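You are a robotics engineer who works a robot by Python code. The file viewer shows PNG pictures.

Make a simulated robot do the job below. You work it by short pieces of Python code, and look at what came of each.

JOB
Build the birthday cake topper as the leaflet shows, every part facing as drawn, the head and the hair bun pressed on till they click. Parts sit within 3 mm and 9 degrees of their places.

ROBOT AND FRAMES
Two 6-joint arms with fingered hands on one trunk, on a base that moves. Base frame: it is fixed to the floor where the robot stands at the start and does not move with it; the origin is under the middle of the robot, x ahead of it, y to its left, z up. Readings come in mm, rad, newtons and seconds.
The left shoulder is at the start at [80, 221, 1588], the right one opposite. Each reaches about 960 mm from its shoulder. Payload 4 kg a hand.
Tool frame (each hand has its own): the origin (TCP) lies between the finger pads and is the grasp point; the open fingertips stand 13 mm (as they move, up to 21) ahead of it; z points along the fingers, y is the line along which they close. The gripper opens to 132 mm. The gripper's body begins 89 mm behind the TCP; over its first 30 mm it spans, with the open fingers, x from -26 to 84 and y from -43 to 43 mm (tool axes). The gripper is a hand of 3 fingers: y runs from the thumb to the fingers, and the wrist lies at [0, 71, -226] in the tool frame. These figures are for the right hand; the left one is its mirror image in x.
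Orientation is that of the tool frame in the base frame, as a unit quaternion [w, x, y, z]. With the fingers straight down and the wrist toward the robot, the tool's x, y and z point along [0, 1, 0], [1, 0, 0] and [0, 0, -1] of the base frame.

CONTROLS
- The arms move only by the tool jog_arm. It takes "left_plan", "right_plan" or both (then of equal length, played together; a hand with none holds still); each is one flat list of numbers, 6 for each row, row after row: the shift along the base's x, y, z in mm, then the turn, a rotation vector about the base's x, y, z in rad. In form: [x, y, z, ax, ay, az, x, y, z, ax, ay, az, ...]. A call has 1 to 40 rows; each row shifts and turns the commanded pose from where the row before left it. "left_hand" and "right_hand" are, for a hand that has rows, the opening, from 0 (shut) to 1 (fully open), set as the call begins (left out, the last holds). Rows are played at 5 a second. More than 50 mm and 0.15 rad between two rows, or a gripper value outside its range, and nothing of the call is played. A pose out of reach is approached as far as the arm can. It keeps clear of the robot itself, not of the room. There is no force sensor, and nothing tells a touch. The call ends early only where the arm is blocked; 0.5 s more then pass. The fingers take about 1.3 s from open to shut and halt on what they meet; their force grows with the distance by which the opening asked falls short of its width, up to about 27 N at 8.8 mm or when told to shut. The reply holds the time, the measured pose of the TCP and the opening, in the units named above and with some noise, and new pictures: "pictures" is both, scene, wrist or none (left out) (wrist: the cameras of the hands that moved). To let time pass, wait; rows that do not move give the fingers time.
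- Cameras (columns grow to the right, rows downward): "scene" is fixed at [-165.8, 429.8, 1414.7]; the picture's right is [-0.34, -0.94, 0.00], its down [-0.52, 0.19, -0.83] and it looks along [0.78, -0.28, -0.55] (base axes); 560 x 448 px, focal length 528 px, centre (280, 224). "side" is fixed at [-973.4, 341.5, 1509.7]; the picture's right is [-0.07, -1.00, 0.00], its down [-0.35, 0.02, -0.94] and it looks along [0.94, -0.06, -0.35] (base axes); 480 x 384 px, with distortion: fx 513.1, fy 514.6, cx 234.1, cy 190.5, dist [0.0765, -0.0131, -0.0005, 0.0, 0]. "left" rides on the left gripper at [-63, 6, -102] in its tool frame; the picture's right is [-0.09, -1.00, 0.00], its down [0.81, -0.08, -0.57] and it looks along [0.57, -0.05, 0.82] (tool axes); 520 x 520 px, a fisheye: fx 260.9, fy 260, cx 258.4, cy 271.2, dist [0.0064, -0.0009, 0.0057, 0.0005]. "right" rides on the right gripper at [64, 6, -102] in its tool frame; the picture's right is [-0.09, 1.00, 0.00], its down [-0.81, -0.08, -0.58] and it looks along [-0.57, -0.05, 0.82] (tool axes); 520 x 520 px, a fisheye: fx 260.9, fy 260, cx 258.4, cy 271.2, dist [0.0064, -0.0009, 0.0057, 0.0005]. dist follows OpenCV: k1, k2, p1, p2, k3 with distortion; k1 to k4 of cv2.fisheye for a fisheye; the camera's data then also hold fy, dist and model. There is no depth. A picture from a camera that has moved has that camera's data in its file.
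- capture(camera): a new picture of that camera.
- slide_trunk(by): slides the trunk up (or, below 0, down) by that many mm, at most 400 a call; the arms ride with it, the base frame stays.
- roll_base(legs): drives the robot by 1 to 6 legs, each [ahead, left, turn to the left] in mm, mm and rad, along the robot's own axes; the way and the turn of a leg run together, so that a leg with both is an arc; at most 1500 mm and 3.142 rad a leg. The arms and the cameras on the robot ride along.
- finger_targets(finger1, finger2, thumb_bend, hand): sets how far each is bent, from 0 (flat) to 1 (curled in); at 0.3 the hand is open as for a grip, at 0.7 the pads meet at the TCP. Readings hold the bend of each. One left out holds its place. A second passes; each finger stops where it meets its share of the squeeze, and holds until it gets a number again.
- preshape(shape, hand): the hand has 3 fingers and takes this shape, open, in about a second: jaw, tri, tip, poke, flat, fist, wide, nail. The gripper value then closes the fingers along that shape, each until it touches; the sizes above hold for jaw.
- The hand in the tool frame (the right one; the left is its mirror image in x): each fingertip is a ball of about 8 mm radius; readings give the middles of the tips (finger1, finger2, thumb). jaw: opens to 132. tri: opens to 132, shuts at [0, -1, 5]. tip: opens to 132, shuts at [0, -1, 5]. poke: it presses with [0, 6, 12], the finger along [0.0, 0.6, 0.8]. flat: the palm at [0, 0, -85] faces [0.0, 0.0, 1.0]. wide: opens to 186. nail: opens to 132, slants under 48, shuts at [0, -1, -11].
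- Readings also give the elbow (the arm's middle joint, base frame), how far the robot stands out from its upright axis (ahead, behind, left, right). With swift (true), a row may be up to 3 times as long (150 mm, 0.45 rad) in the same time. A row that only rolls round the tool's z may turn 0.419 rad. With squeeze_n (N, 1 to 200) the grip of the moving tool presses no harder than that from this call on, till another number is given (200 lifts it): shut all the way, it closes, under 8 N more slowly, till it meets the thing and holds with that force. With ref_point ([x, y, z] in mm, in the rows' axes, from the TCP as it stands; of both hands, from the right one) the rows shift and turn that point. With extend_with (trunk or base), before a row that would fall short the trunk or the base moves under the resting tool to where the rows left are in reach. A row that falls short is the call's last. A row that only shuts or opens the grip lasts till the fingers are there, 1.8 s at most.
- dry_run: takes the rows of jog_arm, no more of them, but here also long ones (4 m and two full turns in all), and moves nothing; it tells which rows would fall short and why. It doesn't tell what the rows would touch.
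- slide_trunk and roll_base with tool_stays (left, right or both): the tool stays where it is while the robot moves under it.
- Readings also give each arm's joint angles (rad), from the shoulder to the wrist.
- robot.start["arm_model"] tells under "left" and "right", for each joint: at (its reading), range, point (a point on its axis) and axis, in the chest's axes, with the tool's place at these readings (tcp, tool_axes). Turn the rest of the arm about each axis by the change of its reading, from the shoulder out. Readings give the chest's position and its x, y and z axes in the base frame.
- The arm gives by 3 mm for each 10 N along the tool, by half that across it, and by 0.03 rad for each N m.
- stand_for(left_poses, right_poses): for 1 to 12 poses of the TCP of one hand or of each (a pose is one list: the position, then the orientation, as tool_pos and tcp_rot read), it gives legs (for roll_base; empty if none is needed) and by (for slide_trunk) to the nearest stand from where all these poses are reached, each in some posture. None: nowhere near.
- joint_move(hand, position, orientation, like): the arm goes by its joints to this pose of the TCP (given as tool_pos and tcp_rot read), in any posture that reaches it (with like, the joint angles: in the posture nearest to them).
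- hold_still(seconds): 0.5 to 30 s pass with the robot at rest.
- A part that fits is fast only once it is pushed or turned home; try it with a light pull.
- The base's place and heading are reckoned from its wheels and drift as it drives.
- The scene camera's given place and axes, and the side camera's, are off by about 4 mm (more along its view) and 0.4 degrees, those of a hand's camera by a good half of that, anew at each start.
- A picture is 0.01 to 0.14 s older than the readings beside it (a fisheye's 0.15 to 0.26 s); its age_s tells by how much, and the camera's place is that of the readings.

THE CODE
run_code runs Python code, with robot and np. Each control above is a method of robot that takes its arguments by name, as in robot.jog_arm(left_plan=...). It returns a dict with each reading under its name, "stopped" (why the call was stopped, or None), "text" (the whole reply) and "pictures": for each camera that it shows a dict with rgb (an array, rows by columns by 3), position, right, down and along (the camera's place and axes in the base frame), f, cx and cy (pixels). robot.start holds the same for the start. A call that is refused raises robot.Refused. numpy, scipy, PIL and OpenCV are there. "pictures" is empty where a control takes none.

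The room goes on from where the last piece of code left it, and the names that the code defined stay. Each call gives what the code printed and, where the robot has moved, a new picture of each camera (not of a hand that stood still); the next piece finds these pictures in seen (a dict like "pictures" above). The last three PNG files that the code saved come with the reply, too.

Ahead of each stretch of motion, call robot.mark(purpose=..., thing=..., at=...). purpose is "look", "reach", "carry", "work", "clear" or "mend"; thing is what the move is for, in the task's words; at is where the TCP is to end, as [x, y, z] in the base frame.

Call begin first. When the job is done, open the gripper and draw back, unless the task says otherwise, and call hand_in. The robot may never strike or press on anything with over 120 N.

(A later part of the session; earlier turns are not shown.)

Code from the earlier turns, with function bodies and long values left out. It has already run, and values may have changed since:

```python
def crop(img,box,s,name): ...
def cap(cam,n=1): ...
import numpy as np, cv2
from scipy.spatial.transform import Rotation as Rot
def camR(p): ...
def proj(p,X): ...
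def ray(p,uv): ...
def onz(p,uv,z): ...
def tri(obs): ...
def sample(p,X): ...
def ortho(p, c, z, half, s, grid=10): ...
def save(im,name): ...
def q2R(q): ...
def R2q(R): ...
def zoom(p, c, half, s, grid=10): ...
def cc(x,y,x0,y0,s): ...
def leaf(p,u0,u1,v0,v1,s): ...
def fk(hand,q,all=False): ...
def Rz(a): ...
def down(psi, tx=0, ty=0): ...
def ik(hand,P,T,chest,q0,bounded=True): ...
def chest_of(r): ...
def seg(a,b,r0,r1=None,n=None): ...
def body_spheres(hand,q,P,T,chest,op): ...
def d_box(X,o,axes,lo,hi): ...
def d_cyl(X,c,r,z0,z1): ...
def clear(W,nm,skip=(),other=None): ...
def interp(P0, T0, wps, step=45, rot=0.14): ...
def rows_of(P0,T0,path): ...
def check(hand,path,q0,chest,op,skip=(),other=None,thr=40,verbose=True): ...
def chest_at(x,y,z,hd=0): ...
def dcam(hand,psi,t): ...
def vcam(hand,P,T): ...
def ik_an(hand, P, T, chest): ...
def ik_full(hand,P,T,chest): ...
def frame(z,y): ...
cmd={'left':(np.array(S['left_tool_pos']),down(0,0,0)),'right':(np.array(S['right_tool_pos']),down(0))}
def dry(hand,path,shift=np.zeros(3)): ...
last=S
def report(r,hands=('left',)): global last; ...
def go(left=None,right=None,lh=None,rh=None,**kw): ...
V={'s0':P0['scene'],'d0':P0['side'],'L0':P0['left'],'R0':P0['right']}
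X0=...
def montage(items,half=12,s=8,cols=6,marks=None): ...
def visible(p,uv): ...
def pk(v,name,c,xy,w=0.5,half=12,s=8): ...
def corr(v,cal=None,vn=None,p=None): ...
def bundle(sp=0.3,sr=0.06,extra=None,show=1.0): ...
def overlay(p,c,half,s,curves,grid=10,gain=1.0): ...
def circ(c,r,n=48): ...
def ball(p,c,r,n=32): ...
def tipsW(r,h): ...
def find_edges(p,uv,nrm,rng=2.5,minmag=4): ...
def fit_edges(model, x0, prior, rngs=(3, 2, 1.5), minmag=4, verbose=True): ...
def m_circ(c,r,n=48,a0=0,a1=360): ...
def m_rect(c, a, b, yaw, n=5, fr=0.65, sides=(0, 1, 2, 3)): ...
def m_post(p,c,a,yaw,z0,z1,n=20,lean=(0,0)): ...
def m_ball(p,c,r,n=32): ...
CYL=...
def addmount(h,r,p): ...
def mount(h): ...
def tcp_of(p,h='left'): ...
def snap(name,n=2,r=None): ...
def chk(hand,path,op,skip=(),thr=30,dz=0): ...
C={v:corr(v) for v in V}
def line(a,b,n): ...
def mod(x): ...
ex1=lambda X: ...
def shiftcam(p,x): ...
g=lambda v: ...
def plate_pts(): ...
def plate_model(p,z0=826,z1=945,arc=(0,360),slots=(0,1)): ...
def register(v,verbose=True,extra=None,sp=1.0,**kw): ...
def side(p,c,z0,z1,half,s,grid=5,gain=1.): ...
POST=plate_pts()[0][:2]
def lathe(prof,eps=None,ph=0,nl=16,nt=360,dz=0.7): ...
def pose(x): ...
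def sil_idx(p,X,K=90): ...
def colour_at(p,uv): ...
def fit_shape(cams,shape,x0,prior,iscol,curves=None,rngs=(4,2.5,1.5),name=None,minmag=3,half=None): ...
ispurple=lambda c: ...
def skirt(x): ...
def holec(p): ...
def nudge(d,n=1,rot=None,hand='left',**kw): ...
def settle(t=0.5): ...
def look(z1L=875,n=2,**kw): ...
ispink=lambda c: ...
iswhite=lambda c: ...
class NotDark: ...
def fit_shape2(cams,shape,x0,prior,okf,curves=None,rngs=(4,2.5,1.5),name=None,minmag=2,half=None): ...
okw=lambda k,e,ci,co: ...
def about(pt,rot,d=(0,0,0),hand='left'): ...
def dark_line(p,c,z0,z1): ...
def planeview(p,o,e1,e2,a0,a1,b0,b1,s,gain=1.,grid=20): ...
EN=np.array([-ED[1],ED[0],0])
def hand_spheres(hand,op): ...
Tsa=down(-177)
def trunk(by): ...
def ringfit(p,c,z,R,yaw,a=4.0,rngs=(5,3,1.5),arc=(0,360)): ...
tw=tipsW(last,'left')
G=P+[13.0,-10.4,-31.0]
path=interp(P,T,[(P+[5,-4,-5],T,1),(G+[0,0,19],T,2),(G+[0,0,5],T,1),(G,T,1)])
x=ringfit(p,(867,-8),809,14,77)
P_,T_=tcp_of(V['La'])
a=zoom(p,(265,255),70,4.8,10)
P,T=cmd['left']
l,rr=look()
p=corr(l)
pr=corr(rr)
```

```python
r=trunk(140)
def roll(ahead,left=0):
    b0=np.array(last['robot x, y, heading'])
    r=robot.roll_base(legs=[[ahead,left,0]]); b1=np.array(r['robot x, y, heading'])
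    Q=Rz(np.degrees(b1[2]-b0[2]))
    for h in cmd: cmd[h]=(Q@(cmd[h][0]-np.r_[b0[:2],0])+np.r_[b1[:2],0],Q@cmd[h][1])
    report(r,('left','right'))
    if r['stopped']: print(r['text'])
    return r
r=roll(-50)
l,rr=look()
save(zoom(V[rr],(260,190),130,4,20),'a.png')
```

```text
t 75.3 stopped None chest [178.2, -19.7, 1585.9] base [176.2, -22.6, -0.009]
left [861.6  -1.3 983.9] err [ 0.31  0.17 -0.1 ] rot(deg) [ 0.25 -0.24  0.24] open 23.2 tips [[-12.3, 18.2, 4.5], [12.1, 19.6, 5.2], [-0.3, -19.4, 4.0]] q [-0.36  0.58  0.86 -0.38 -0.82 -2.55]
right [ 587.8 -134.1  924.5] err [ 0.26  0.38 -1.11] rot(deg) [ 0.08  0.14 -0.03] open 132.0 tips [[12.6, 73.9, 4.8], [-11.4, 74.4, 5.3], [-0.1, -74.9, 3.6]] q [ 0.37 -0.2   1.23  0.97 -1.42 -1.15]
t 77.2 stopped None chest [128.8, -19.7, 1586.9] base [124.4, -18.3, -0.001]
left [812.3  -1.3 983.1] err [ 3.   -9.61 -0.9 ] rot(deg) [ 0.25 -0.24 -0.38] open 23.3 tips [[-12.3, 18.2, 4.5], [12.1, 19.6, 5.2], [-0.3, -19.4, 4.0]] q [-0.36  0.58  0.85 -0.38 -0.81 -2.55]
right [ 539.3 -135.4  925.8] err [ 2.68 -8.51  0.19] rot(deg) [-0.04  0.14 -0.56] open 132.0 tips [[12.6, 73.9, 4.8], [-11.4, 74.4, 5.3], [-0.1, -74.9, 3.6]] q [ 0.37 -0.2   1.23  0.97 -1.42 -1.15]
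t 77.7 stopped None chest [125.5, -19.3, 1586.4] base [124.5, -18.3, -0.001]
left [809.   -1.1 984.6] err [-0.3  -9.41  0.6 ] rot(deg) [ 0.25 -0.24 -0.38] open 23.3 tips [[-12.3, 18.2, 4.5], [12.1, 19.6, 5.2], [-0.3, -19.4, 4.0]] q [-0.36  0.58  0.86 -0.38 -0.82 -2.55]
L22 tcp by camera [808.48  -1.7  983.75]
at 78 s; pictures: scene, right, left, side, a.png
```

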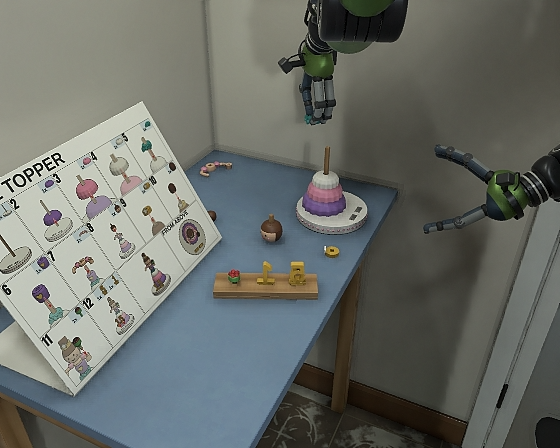

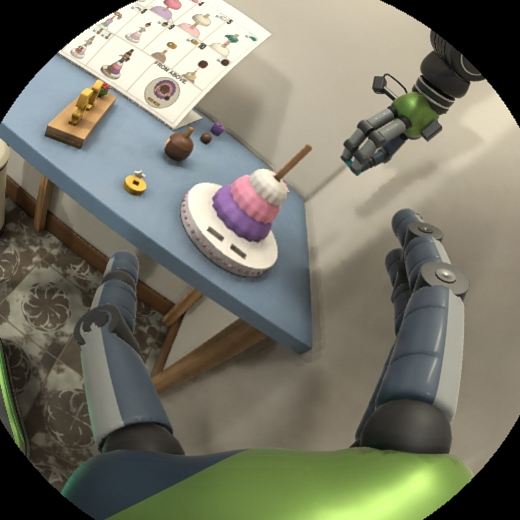

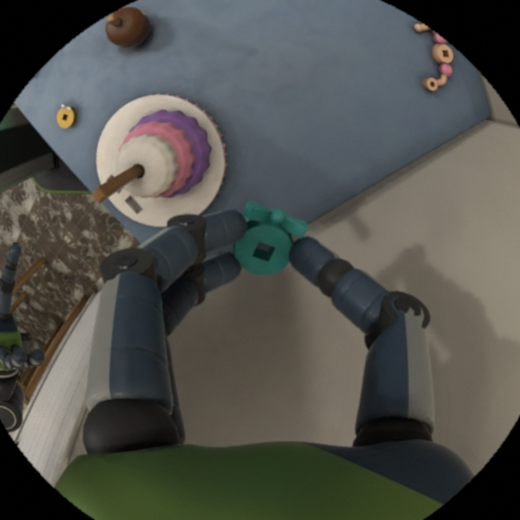

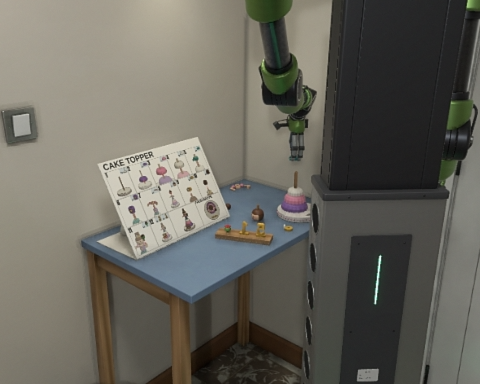

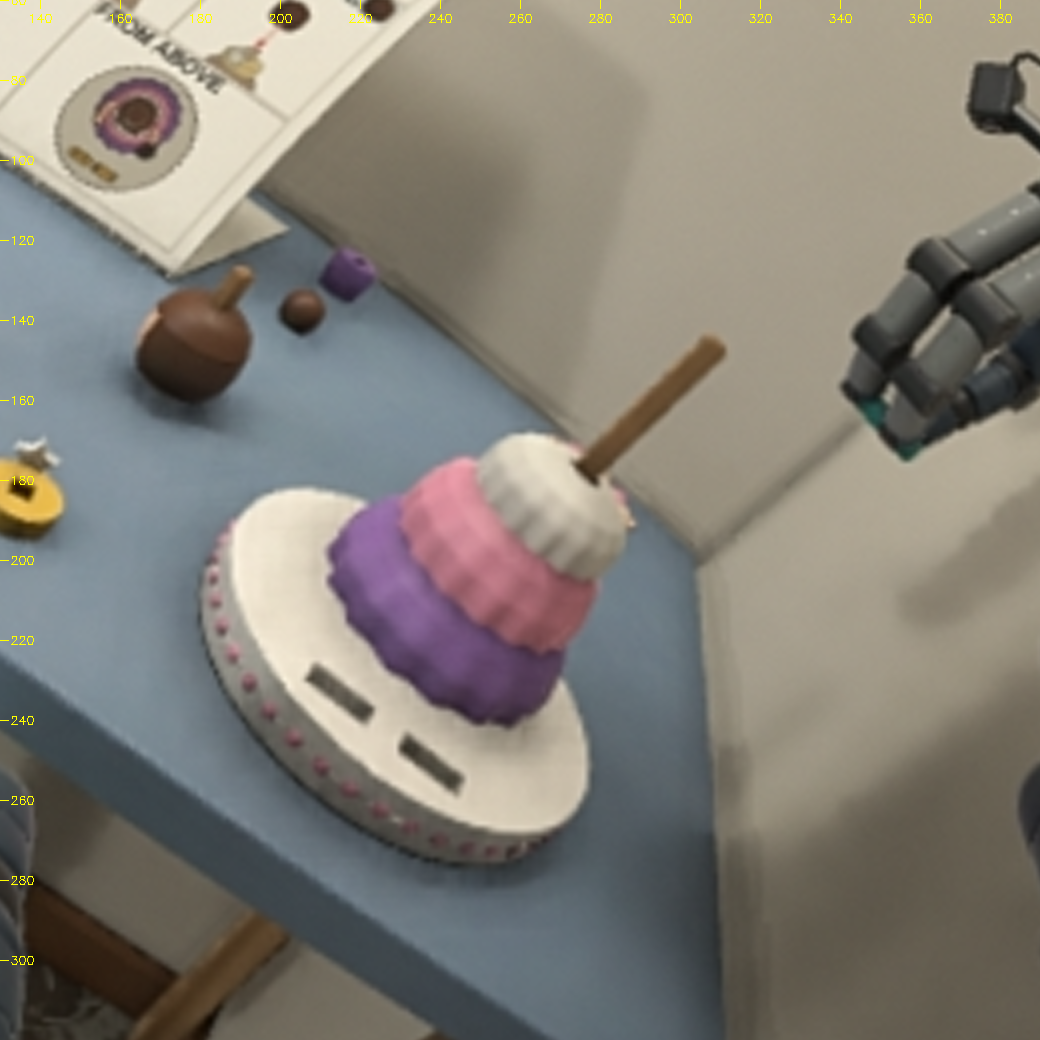

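```python
cmd['left']=(np.array([809.0,-1.4,984.0]),Tsa); cmd['right']=(np.array([537.0,-134.6,925.6]),tcp_of(V['R2'],'right')[1])
DR=np.zeros(3)   # model frame = readings + DR
def register(v,verbose=True,extra=None,sp=1.2,sr=.1,rngs=(3,2,1.2),**kw):
    p0=shiftcam(corr(v,vn={}),np.r_[DR,0,0,0])
    def mod(x):
        p=shiftcam(p0,x); return plate_model(p,**kw)+(extra(p) if extra else [])
    if verbose: print(v,end=' ')
    x=fit_edges(mod,np.zeros(6),[sp,sp,sp,sr,sr,sr*1.5],rngs=rngs,verbose=verbose); C[v]=shiftcam(p0,x); return C[v]
register(l,sp=4,sr=.15,rngs=(5,3,2,1.2),z0=902,slots=(1,)); register(rr,sp=4,sr=.15,rngs=(5,3,2,1.2),z0=902)
for k in ('tiara','arms','hand','peg'): print(k,proj(C[l],X0[k]))
save(montage([(l,k,proj(C[l],X0[k])) for k in ('tiara','arms','hand','peg','BR')]+[(rr,k,proj(C[rr],X0[k])) for k in ('tiara','bodice','bun','peg','FR')],cols=5),'a.png')
Tp=down(-30.4); H=np.r_[POST,974.0]+[1.5,0,0]
wp=[((775,12,984),down(-135)),((735,15,981),down(-90)),((714,11,977),down(-55)),(H,Tp)]
path=interp(*cmd['left'],wp,step=49); chk('left',path,24,thr=50)
```

```text
L22 fit [-1.29 -0.94  0.98  0.12 -0.04  0.2 ] +- [0.54 0.35 0.43 0.07 0.11 0.13] n [84, 20, 34] mad 0.08
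R22 fit [-2.11 -0.49  0.2  -0.12  0.07  0.31] +- [0.47 0.6  0.65 0.07 0.09 0.12] n [75, 20, 20, 40] mad 0.10
tiara [ 65.09 116.48]
arms [445.07  53.36]
hand [431.96  84.51]
peg [110.49  17.73]
left rows 21 ikerr 0.0 q_end [-0.38  0.86  0.31 -0.1  -1.86 -0.14] margin [1.42 1.31 0.27 2.16 0.13 0.61] maxstep 0.15
    ['post 10 tip@20']
   dry: every row is in reach
at 78 s; pictures: scene, side, a.png
```

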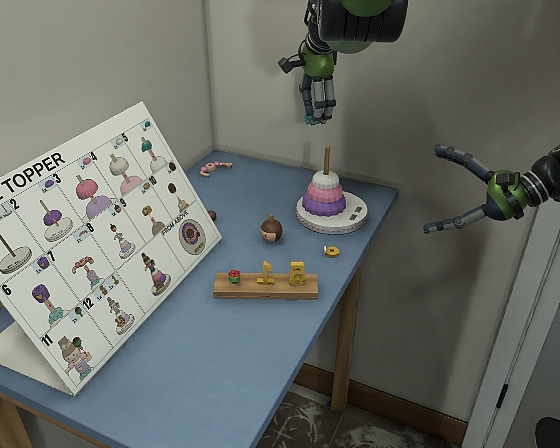

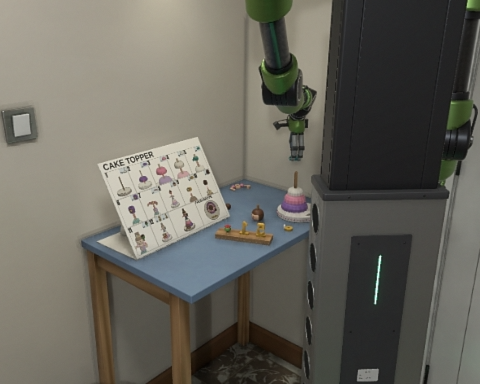

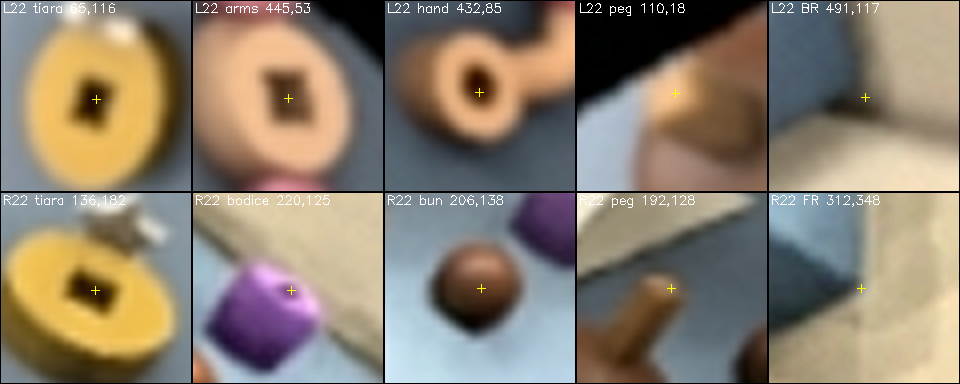

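```python
H=np.r_[POST,975.0]+[1.5,0,0]
wp=[((775,12,984),down(-135)),((735,15,981),down(-90)),((714,11,978),down(-55)),(H,Tp)]
r=go(left=interp(*cmd['left'],wp,step=49))
l,rr=look(); register(l,z0=902,z1=925); register(rr,z0=902)
save(side(C[rr],POST,935,990,40,14,gain=1.3),'b.png'); save(np.clip(zoom(V[l],(262,205),100,5,10)*1.3,0,255).astype(np.uint8),'a.png')
```

```text
t 82.7 stopped None chest [127.4, -20.3, 1587.3] base [124.6, -18.3, -0.001]
left [710.7   9.5 974. ] err [ 2.22  0.23 -1.  ] rot(deg) [-0.11  0.2   0.15] open 21.9 tips [[-12.3, 18.2, 4.5], [12.1, 19.6, 5.2], [0.2, -18.8, 4.3]] q [-0.37  0.88  0.26 -0.1  -1.84 -0.14]
t 83.2 stopped None chest [127.4, -20.3, 1587.3] base [124.6, -18.3, -0.001]
left [710.7   9.4 974. ] err [ 2.22  0.13 -1.  ] rot(deg) [-0.11  0.2  -0.01] open 21.9 tips [[-12.3, 18.2, 4.5], [12.1, 19.6, 5.2], [0.2, -18.8, 4.3]] q [-0.38  0.88  0.26 -0.1  -1.84 -0.14]
L23 tcp by camera [711.75   9.61 973.95]
L23 fit [ 8.65 -0.17  0.19  0.03  2.83 -0.59] +- [0.28 0.44 0.21 0.09 0.06 0.11] n [76, 20, 20, 20] mad 0.19
R23 fit [-3.1   0.46 -0.02 -0.08  0.01  0.05] +- [0.4  0.47 0.49 0.06 0.07 0.09] n [76, 20, 20, 40] mad 0.10
at 83 s; pictures: scene, left, side, b.png, a.png
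```

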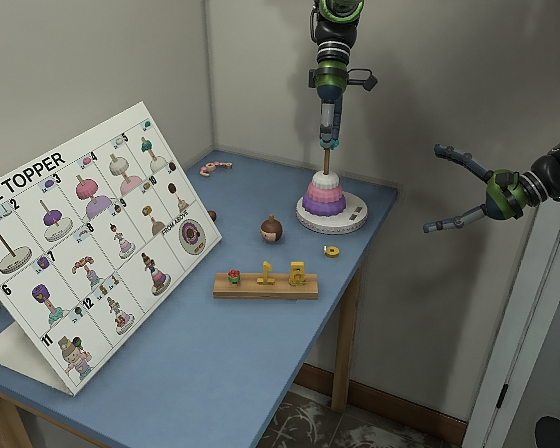

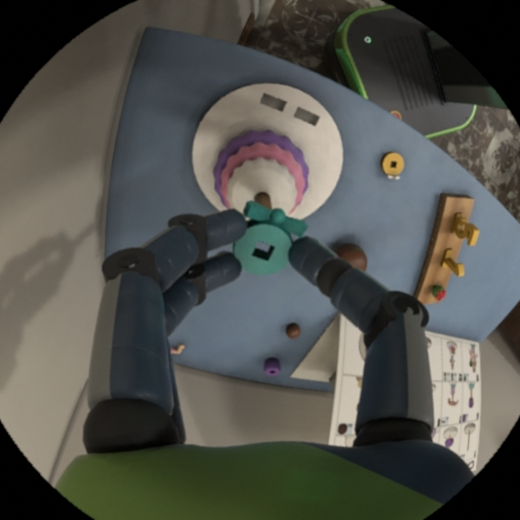

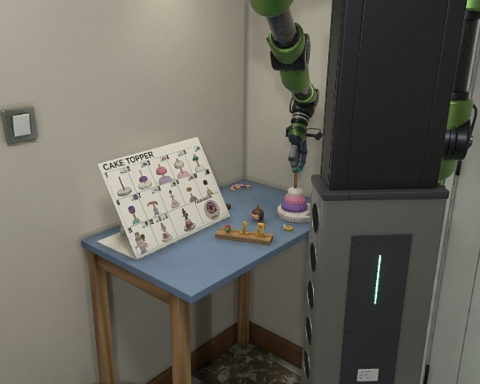

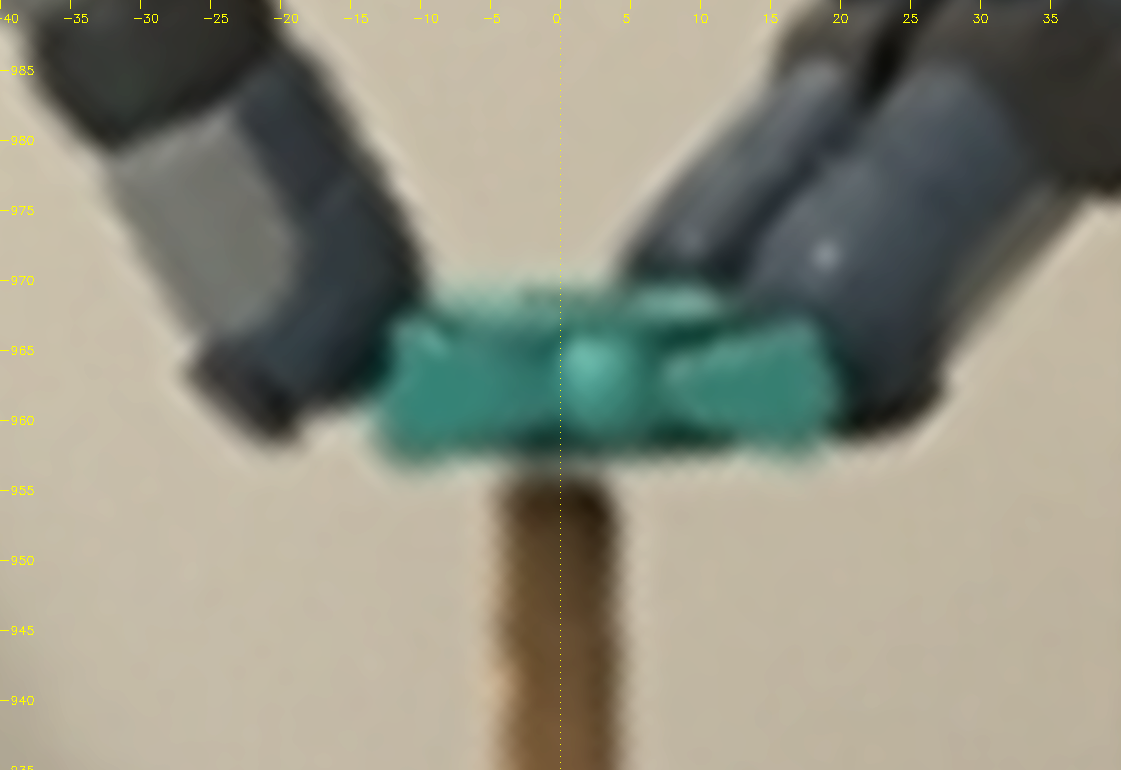

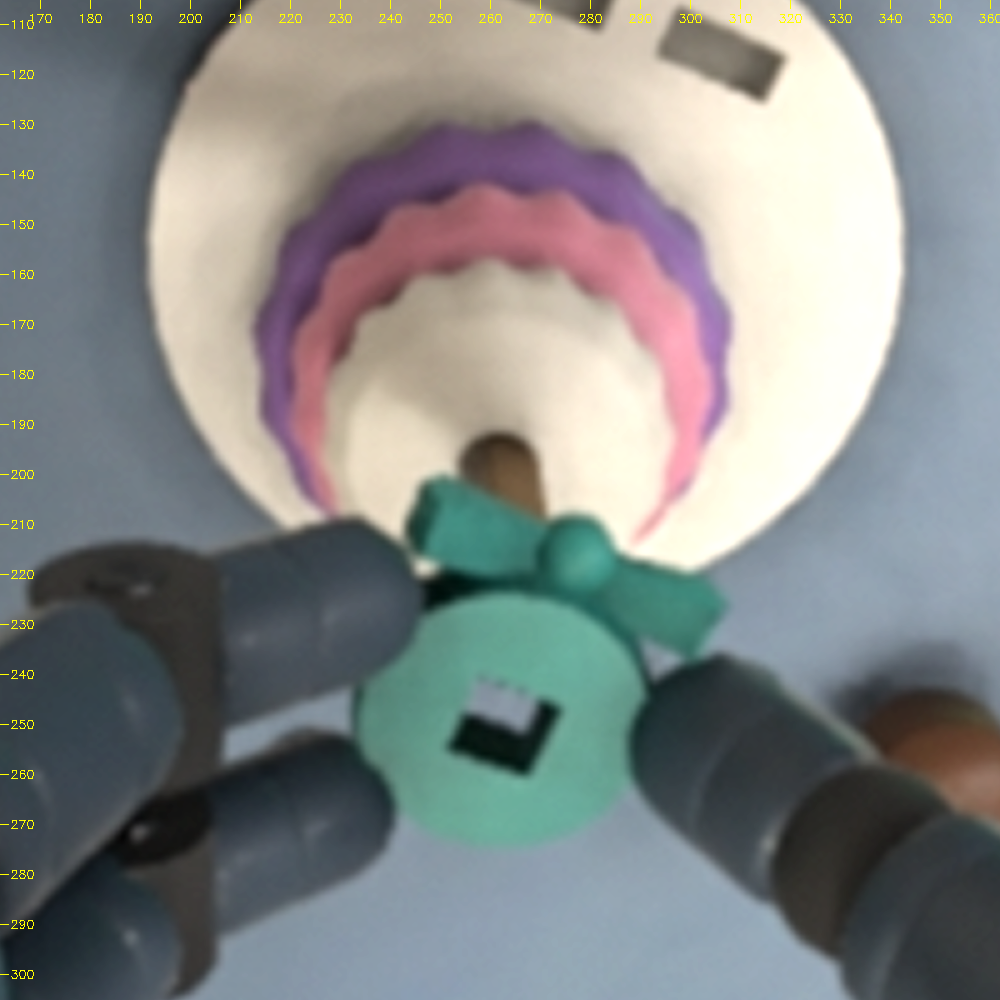

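```python
DR=np.array([-1.5,0,0.3])
def statics(p):
    out=[]
    if 'tiara' in CYL: out+=[(p,*m_circ(TI,13.0,24)),(p,*m_rect(TI,3.7,3.7,64,3,.5))]
    return out
TI=np.array([566.2,54.1,807.2])
register(l,sp=2,rngs=(6,4,2,1.2),z1=0,arc=(110,340))
print(onz(C[l],proj(C[l],X0['tiara']),807))
save(montage([(l,k,proj(C[l],X0[k])) for k in ('tiara','bodice','bun','FR')]+[(l,'post',proj(C[l],np.r_[POST,895.5]))],cols=5,half=16),'c.png')
def ring3(p,x0,R,a,prior,arcs=((0,360),),rngs=(3,2,1.2),verbose=True):
    def mod(x):
        Q=Rot.from_rotvec(np.radians([x[3],x[4],0])).as_matrix(); o=[]
        for X,Tn in [m_circ([0,0,0],R,max(6,int((b-a_)/8)),a_,b) for a_,b in arcs]+[m_rect([0,0,0],a,a,x[5],6,.65)]: o.append((p,X@Q.T+x[:3],Tn@Q.T))
        return o
    x=fit_edges(mod,x0,prior,rngs=rngs,minmag=2,verbose=verbose); return x,mod(x)
for zp in (0.02,3):
    x,m=ring3(C[l],[POST[0]+2,POST[1]-1,969.0,0,0,43.4],14.0,4.25,[5,5,zp,2,2,10],arcs=((195,280),(25,125)),rngs=(6,3,2,1.2))
    print('offset',x[:2]-POST,'R lateral',(x[:2]-POST)@(lambda d:np.array([d[1],-d[0]])/np.linalg.norm(d))(POST-C[rr]['position'][:2]))
save(overlay(C[l],(262,240),45,11,[q[1] for q in m]+[np.c_[np.tile(POST,(30,1)),np.linspace(895,956,30)]],10,1.3),'a.png')
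```

```text
L23 fit [-3.05  0.11 -0.02  0.01 -0.01 -0.03] +- [0.46 0.44 0.2  0.09 0.1  0.08] n [90, 20, 20] mad 0.09
[566.41  54.13 807.  ]
fit [708.25   8.77 969.     1.3   -1.03  43.56] +- [0.05 0.05 0.02 0.49 0.69 1.31] n [10, 12, 22] mad 0.10
offset [ 1.27 -0.5 ] R lateral 1.1355334309427674
fit [708.17   8.53 969.43   0.92  -0.74  43.74] +- [0.18 0.47 0.87 0.96 0.84 1.34] n [10, 12, 22] mad 0.12
offset [ 1.19 -0.73] R lateral 1.280590266190582
at 83 s; pictures: c.png, a.png
```

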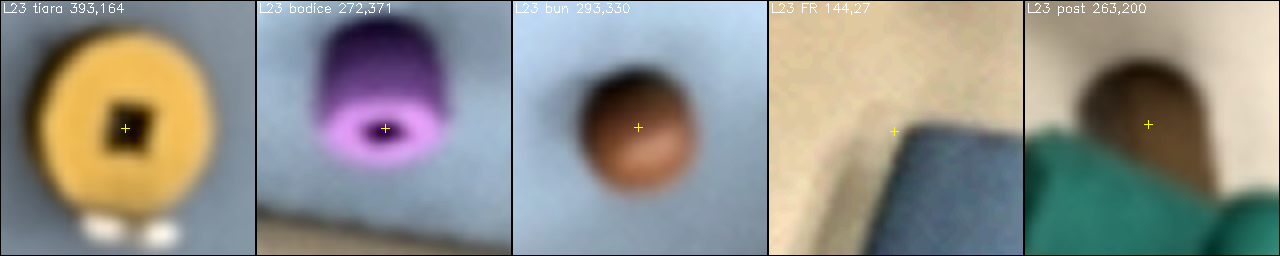

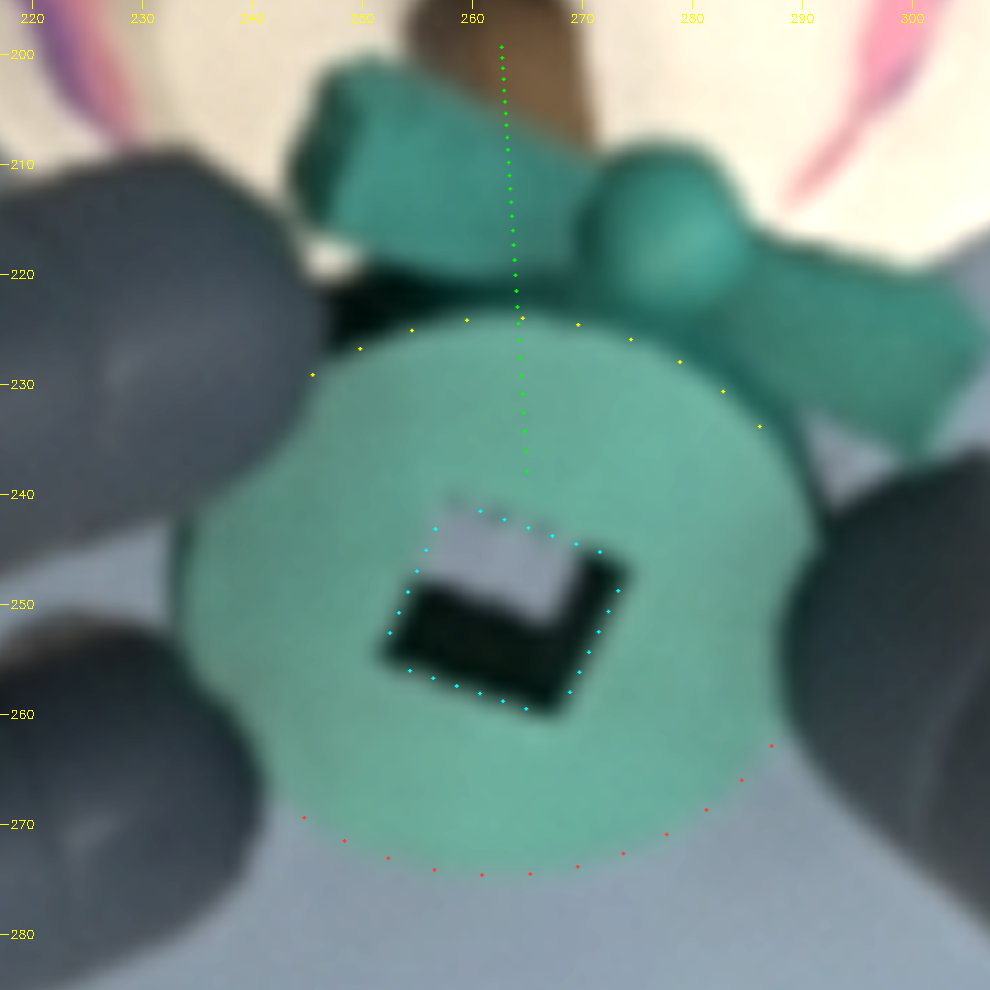

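```python
r=nudge([-1.3,0.5,-1.8])
l,rr=look(); register(l,sp=2,z1=0); register(rr,z0=902)
x,m=ring3(C[l],[POST[0],POST[1],967.2,0,0,43.4],14.0,4.25,[5,5,.4,1,1,10],arcs=((195,280),(25,125)),rngs=(4,2,1.2))
print('offset',x[:2]-POST)
save(side(C[rr],POST,935,990,40,14,gain=1.3),'b.png')
```

```text
t 83.8 stopped None chest [127.4, -20.3, 1587.3] base [124.6, -18.3, -0.001]
left [708.5   9.6 972.3] err [ 1.32 -0.17 -0.9 ] rot(deg) [-0.07  0.36 -0.01] open 21.9 tips [[-12.3, 18.2, 4.5], [12.1, 19.6, 5.2], [0.2, -18.8, 4.3]] q [-0.38  0.87  0.29 -0.1  -1.85 -0.14]
t 84.3 stopped None chest [127.4, -20.3, 1587.3] base [124.6, -18.3, -0.001]
left [708.7   9.5 972.3] err [ 1.52 -0.27 -0.9 ] rot(deg) [-0.07  0.36 -0.01] open 21.9 tips [[-12.3, 18.2, 4.5], [12.1, 19.6, 5.2], [0.2, -18.8, 4.3]] q [-0.38  0.86  0.29 -0.1  -1.85 -0.14]
L24 tcp by camera [709.96   7.89 972.93]
L24 fit [-3.12  1.28 -0.7   0.03  0.    0.03] +- [0.45 0.46 0.18 0.1  0.1  0.08] n [74, 20, 20] mad 0.08
R24 fit [-1.6   0.4  -0.26 -0.09  0.    0.07] +- [0.41 0.48 0.51 0.06 0.07 0.09] n [75, 20, 20, 40] mad 0.11
fit [706.28   8.3  967.29   1.31  -0.6   42.95] +- [0.08 0.2  0.37 0.64 0.62 1.06] n [10, 12, 23] mad 0.08
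offset [-0.7  -0.96]
at 84 s; pictures: scene, side, b.png
```

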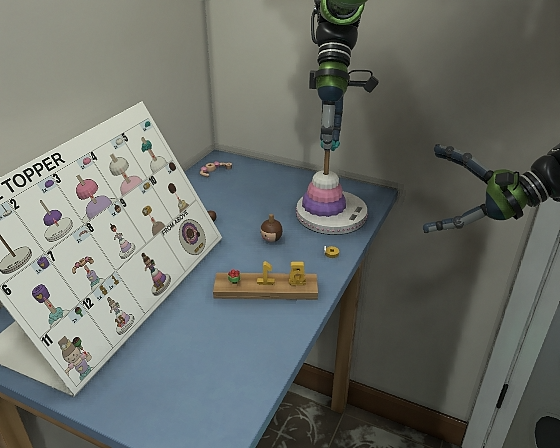

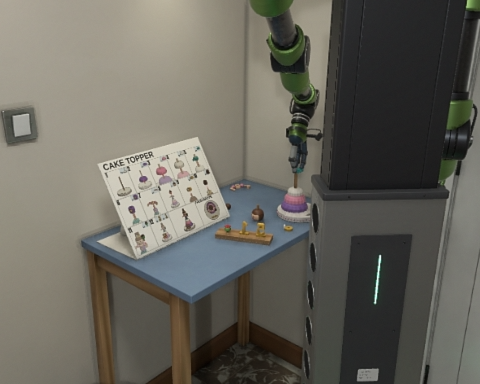

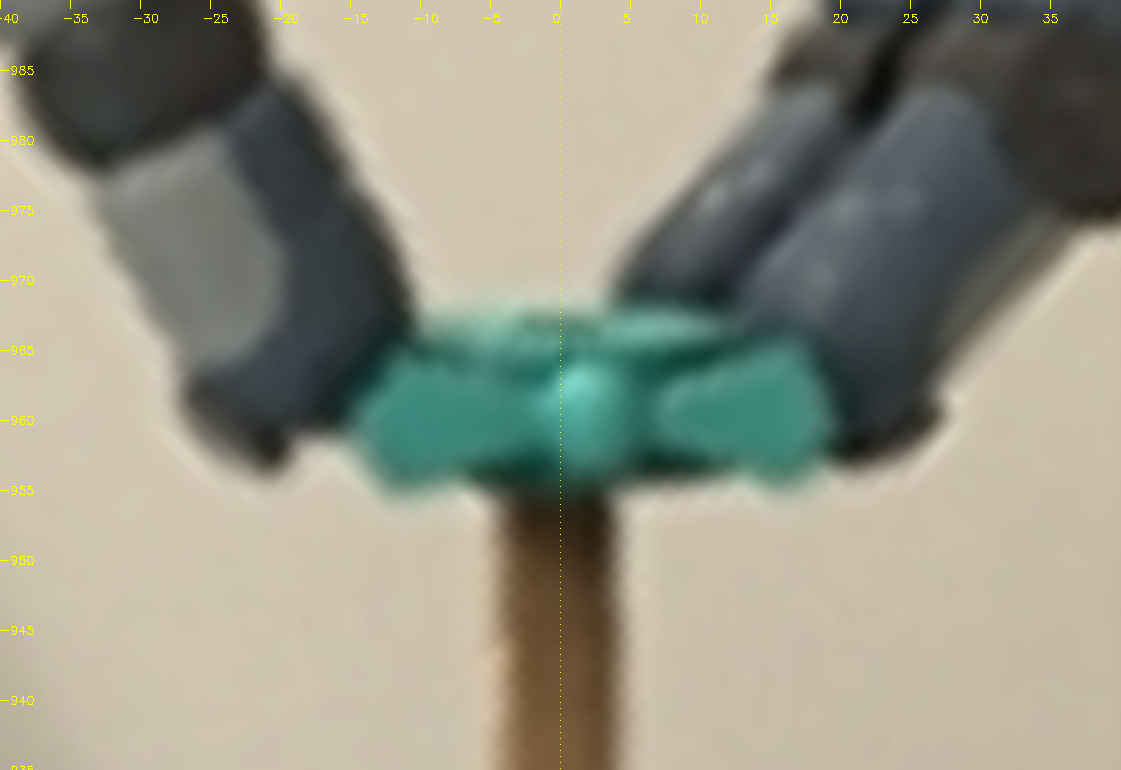

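```python
r=nudge([0.5,0.6,-0.5])
r=trunk(-7)
l,rr=look(); register(l,sp=2,z1=0); register(rr,z0=902,z1=940)
x,m=ring3(C[l],[POST[0],POST[1],959.7,0,0,43.4],14.0,4.25,[5,5,1,1,1,10],arcs=((195,280),(25,125)),rngs=(4,2,1.2))
print('offset',x[:2]-POST)
save(side(C[rr],POST,930,985,40,12,gain=1.3),'b.png'); save(np.clip(zoom(V[l],(262,235),50,8,10)*1.3,0,255).astype(np.uint8),'a.png')
```

```text
t 85.0 stopped None chest [127.3, -20.2, 1587.3] base [124.6, -18.3, -0.001]
left [708.3  11.3 971.8] err [ 0.62  0.93 -0.9 ] rot(deg) [-0.11  0.2  -0.01] open 21.9 tips [[-12.3, 18.2, 4.5], [12.1, 19.6, 5.2], [0.2, -18.8, 4.3]] q [-0.37  0.85  0.31 -0.1  -1.86 -0.14]
t 85.7 stopped None chest [126.9, -20.7, 1579.1] base [124.6, -18.3, -0.001]
left [709.   10.5 965.7] err [1.32 0.13 0.  ] rot(deg) [-0.07  0.36 -0.01] open 21.8 tips [[-12.3, 18.2, 4.5], [12.1, 19.6, 5.2], [0.2, -18.8, 4.3]] q [-0.38  0.86  0.3  -0.1  -1.85 -0.14]
right [ 537.5 -136.1  918.8] err [ 0.5 -1.5  0.2] rot(deg) [ 0.1   0.08 -0.16] open 132.0 tips [[12.6, 73.9, 4.8], [-11.4, 74.4, 5.3], [-0.1, -74.9, 3.6]] q [ 0.37 -0.2   1.23  0.97 -1.42 -1.15]
t 86.2 stopped None chest [126.7, -20.6, 1579.2] base [124.6, -18.3, -0.001]
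left [708.9  10.5 965.8] err [1.22 0.13 0.1 ] rot(deg) [-0.11  0.2  -0.01] open 21.8 tips [[-12.3, 18.2, 4.5], [12.1, 19.6, 5.2], [0.2, -18.8, 4.3]] q [-0.38  0.86  0.3  -0.1  -1.85 -0.14]
L25 tcp by camera [709.84   9.71 965.24]
L25 fit [-3.02  0.48 -0.18  0.02  0.02  0.06] +- [0.45 0.44 0.17 0.1  0.1  0.08] n [72, 20, 20] mad 0.08
R25 fit [-0.66 -0.21  1.52 -0.08  0.13  0.22] +- [0.46 0.6  0.66 0.07 0.09 0.12] n [75, 20, 17, 40] mad 0.12
fit [706.33   9.35 959.65   1.04  -0.46  43.44] +- [0.13 0.34 0.62 0.78 0.63 1.19] n [10, 12, 24] mad 0.11
offset [-0.65  0.09]
at 86 s; pictures: scene, right, left, side, b.png, a.png
```

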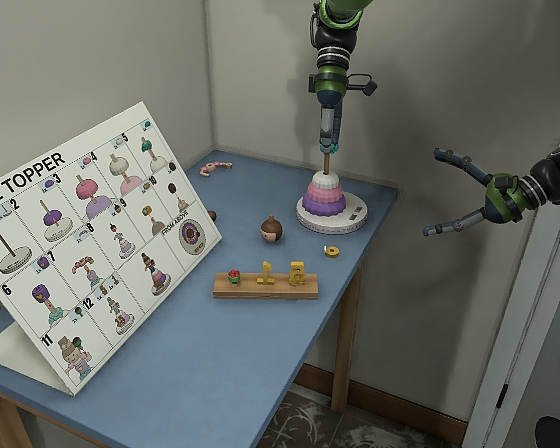

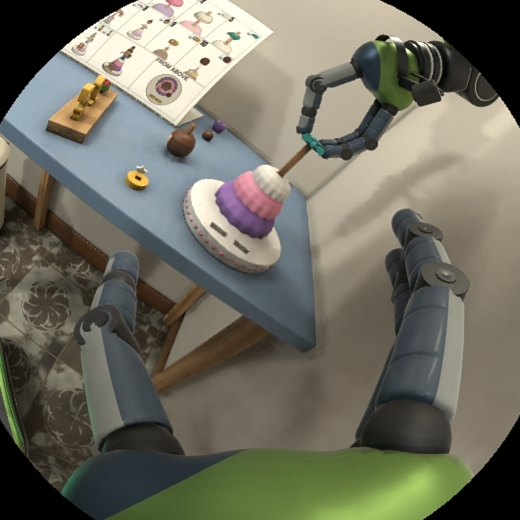

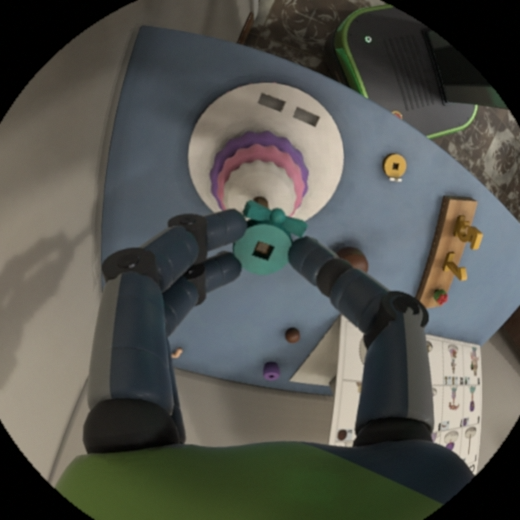

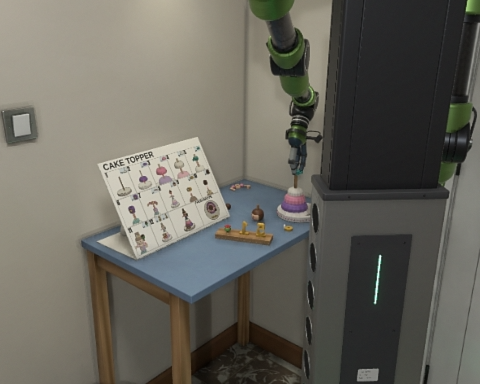

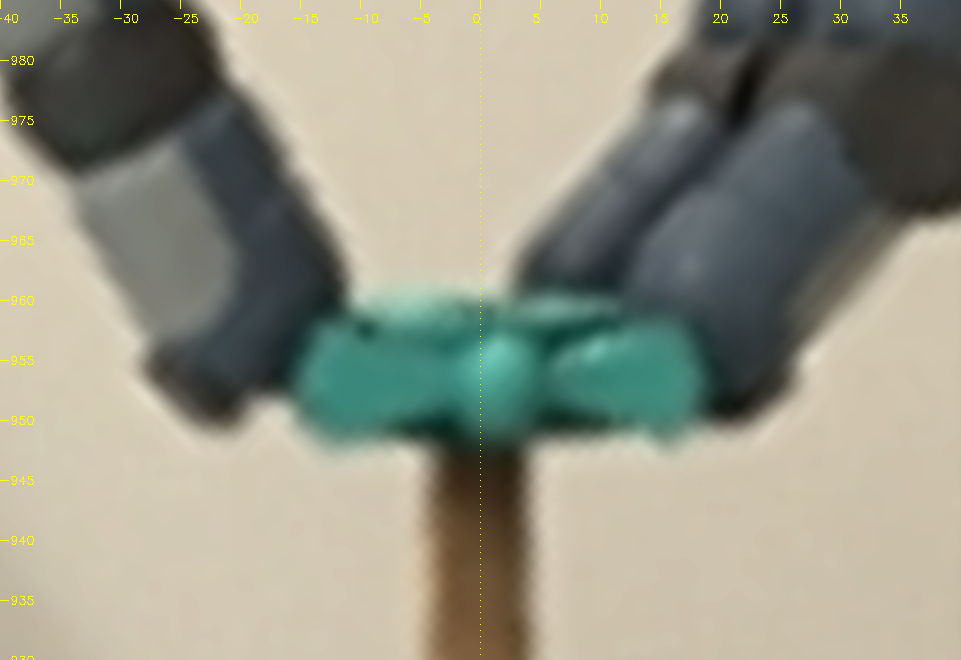

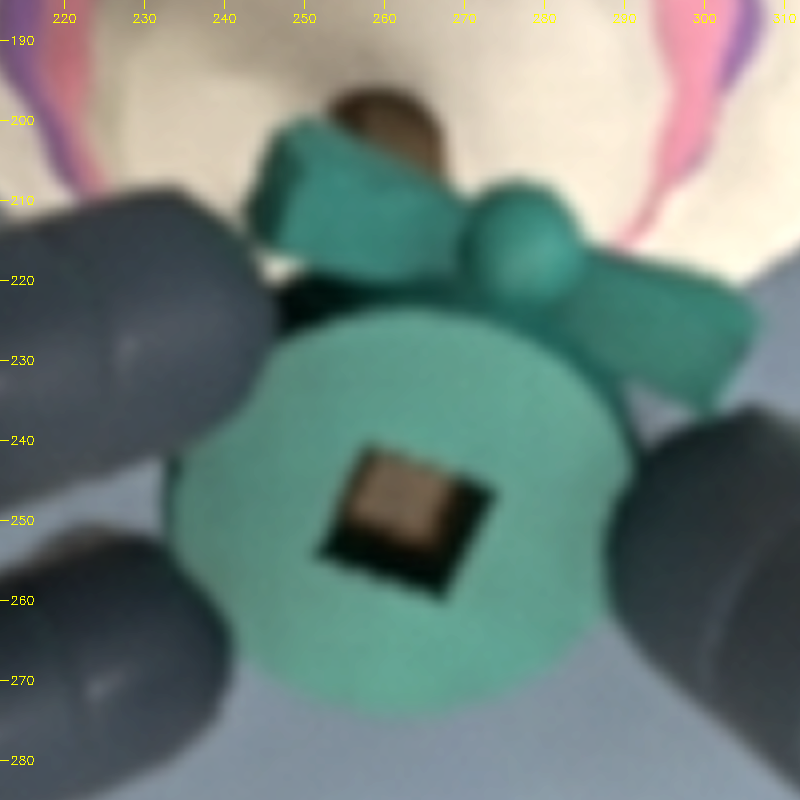

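```python
r=trunk(-53)
V['Rx']=cap('right',2); register('Rx',z1=0,sp=2)
a=side(C['Rx'],POST,870,965,45,8,gain=1.3)
robot.mark(purpose='clear',thing='teal sash with bow',at=[POST[0],POST[1],973])
r=go(left=[cmd['left']],lh=42/132)
r=trunk(60)
l,rr=look(); register(l,sp=2,z1=0); register(rr,z0=912)
save(np.hstack([a,side(C[rr],POST,870,965,45,8,gain=1.3)]),'b.png'); save(np.clip(zoom(V[l],(262,200),80,6,10)*1.2,0,255).astype(np.uint8),'a.png')
```

```text
t 87.5 stopped None chest [127.0, -19.6, 1527.2] base [124.6, -18.3, -0.001]
left [708.2  10.4 912.9] err [0.52 0.03 0.2 ] rot(deg) [-0.11  0.2  -0.01] open 22.3 tips [[-12.3, 18.2, 4.5], [12.1, 19.6, 5.2], [0.2, -18.8, 4.3]] q [-0.38  0.86  0.3  -0.1  -1.85 -0.14]
right [ 538.  -135.3  866.4] err [ 1.  -0.7  0.8] rot(deg) [ 0.1   0.08 -0.16] open 132.0 tips [[12.6, 73.9, 4.8], [-11.4, 74.4, 5.3], [-0.1, -74.9, 3.6]] q [ 0.37 -0.2   1.23  0.97 -1.42 -1.15]
Rx fit [-0.4   0.98  0.75  0.03  0.12  0.05] +- [0.41 0.49 0.5  0.06 0.08 0.11] n [71, 20, 20] mad 0.13
t 88.7 stopped None chest [127.3, -19.8, 1527.2] base [124.6, -18.3, -0.001]
left [708.1  10.4 912.4] err [ 0.42  0.03 -0.3 ] rot(deg) [-0.11  0.2  -0.01] open 41.8 tips [[-11.5, 28.4, 5.2], [11.6, 29.0, 4.9], [0.3, -29.6, 4.3]] q [-0.38  0.86  0.3  -0.1  -1.85 -0.14]
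t 90.1 stopped None chest [128.6, -20.9, 1586.9] base [124.6, -18.3, -0.001]
left [708.7  11.2 973.1] err [1.02 0.83 0.4 ] rot(deg) [-0.07  0.36 -0.01] open 42.3 tips [[-11.5, 28.4, 5.2], [11.6, 29.0, 4.9], [0.3, -29.6, 4.3]] q [-0.38  0.86  0.3  -0.1  -1.85 -0.14]
right [ 537.9 -135.1  923.8] err [ 0.9 -0.5 -1.8] rot(deg) [0.08 0.07 0.04] open 132.0 tips [[12.6, 73.9, 4.8], [-11.4, 74.4, 5.3], [-0.1, -74.9, 3.6]] q [ 0.37 -0.2   1.23  0.97 -1.42 -1.16]
t 90.6 stopped None chest [128.1, -20.8, 1586.9] base [124.6, -18.3, -0.001]
left [708.3  11.5 973. ] err [0.62 1.13 0.3 ] rot(deg) [-0.11  0.2  -0.01] open 42.3 tips [[-11.5, 28.4, 5.2], [11.6, 29.0, 4.9], [0.3, -29.6, 4.3]] q [-0.38  0.86  0.3  -0.1  -1.85 -0.14]
L26 tcp by camera [710.37   9.41 971.92]
L26 fit [-3.45  0.76  0.35  0.04  0.02  0.08] +- [0.45 0.47 0.18 0.1  0.1  0.08] n [87, 20, 20] mad 0.10
R26 fit [-2.92 -0.59  0.63 -0.1  -0.06  0.16] +- [0.43 0.53 0.53 0.06 0.07 0.1 ] n [75, 20, 20, 40] mad 0.11
at 91 s; pictures: scene, right, left, side, b.png, a.png
```

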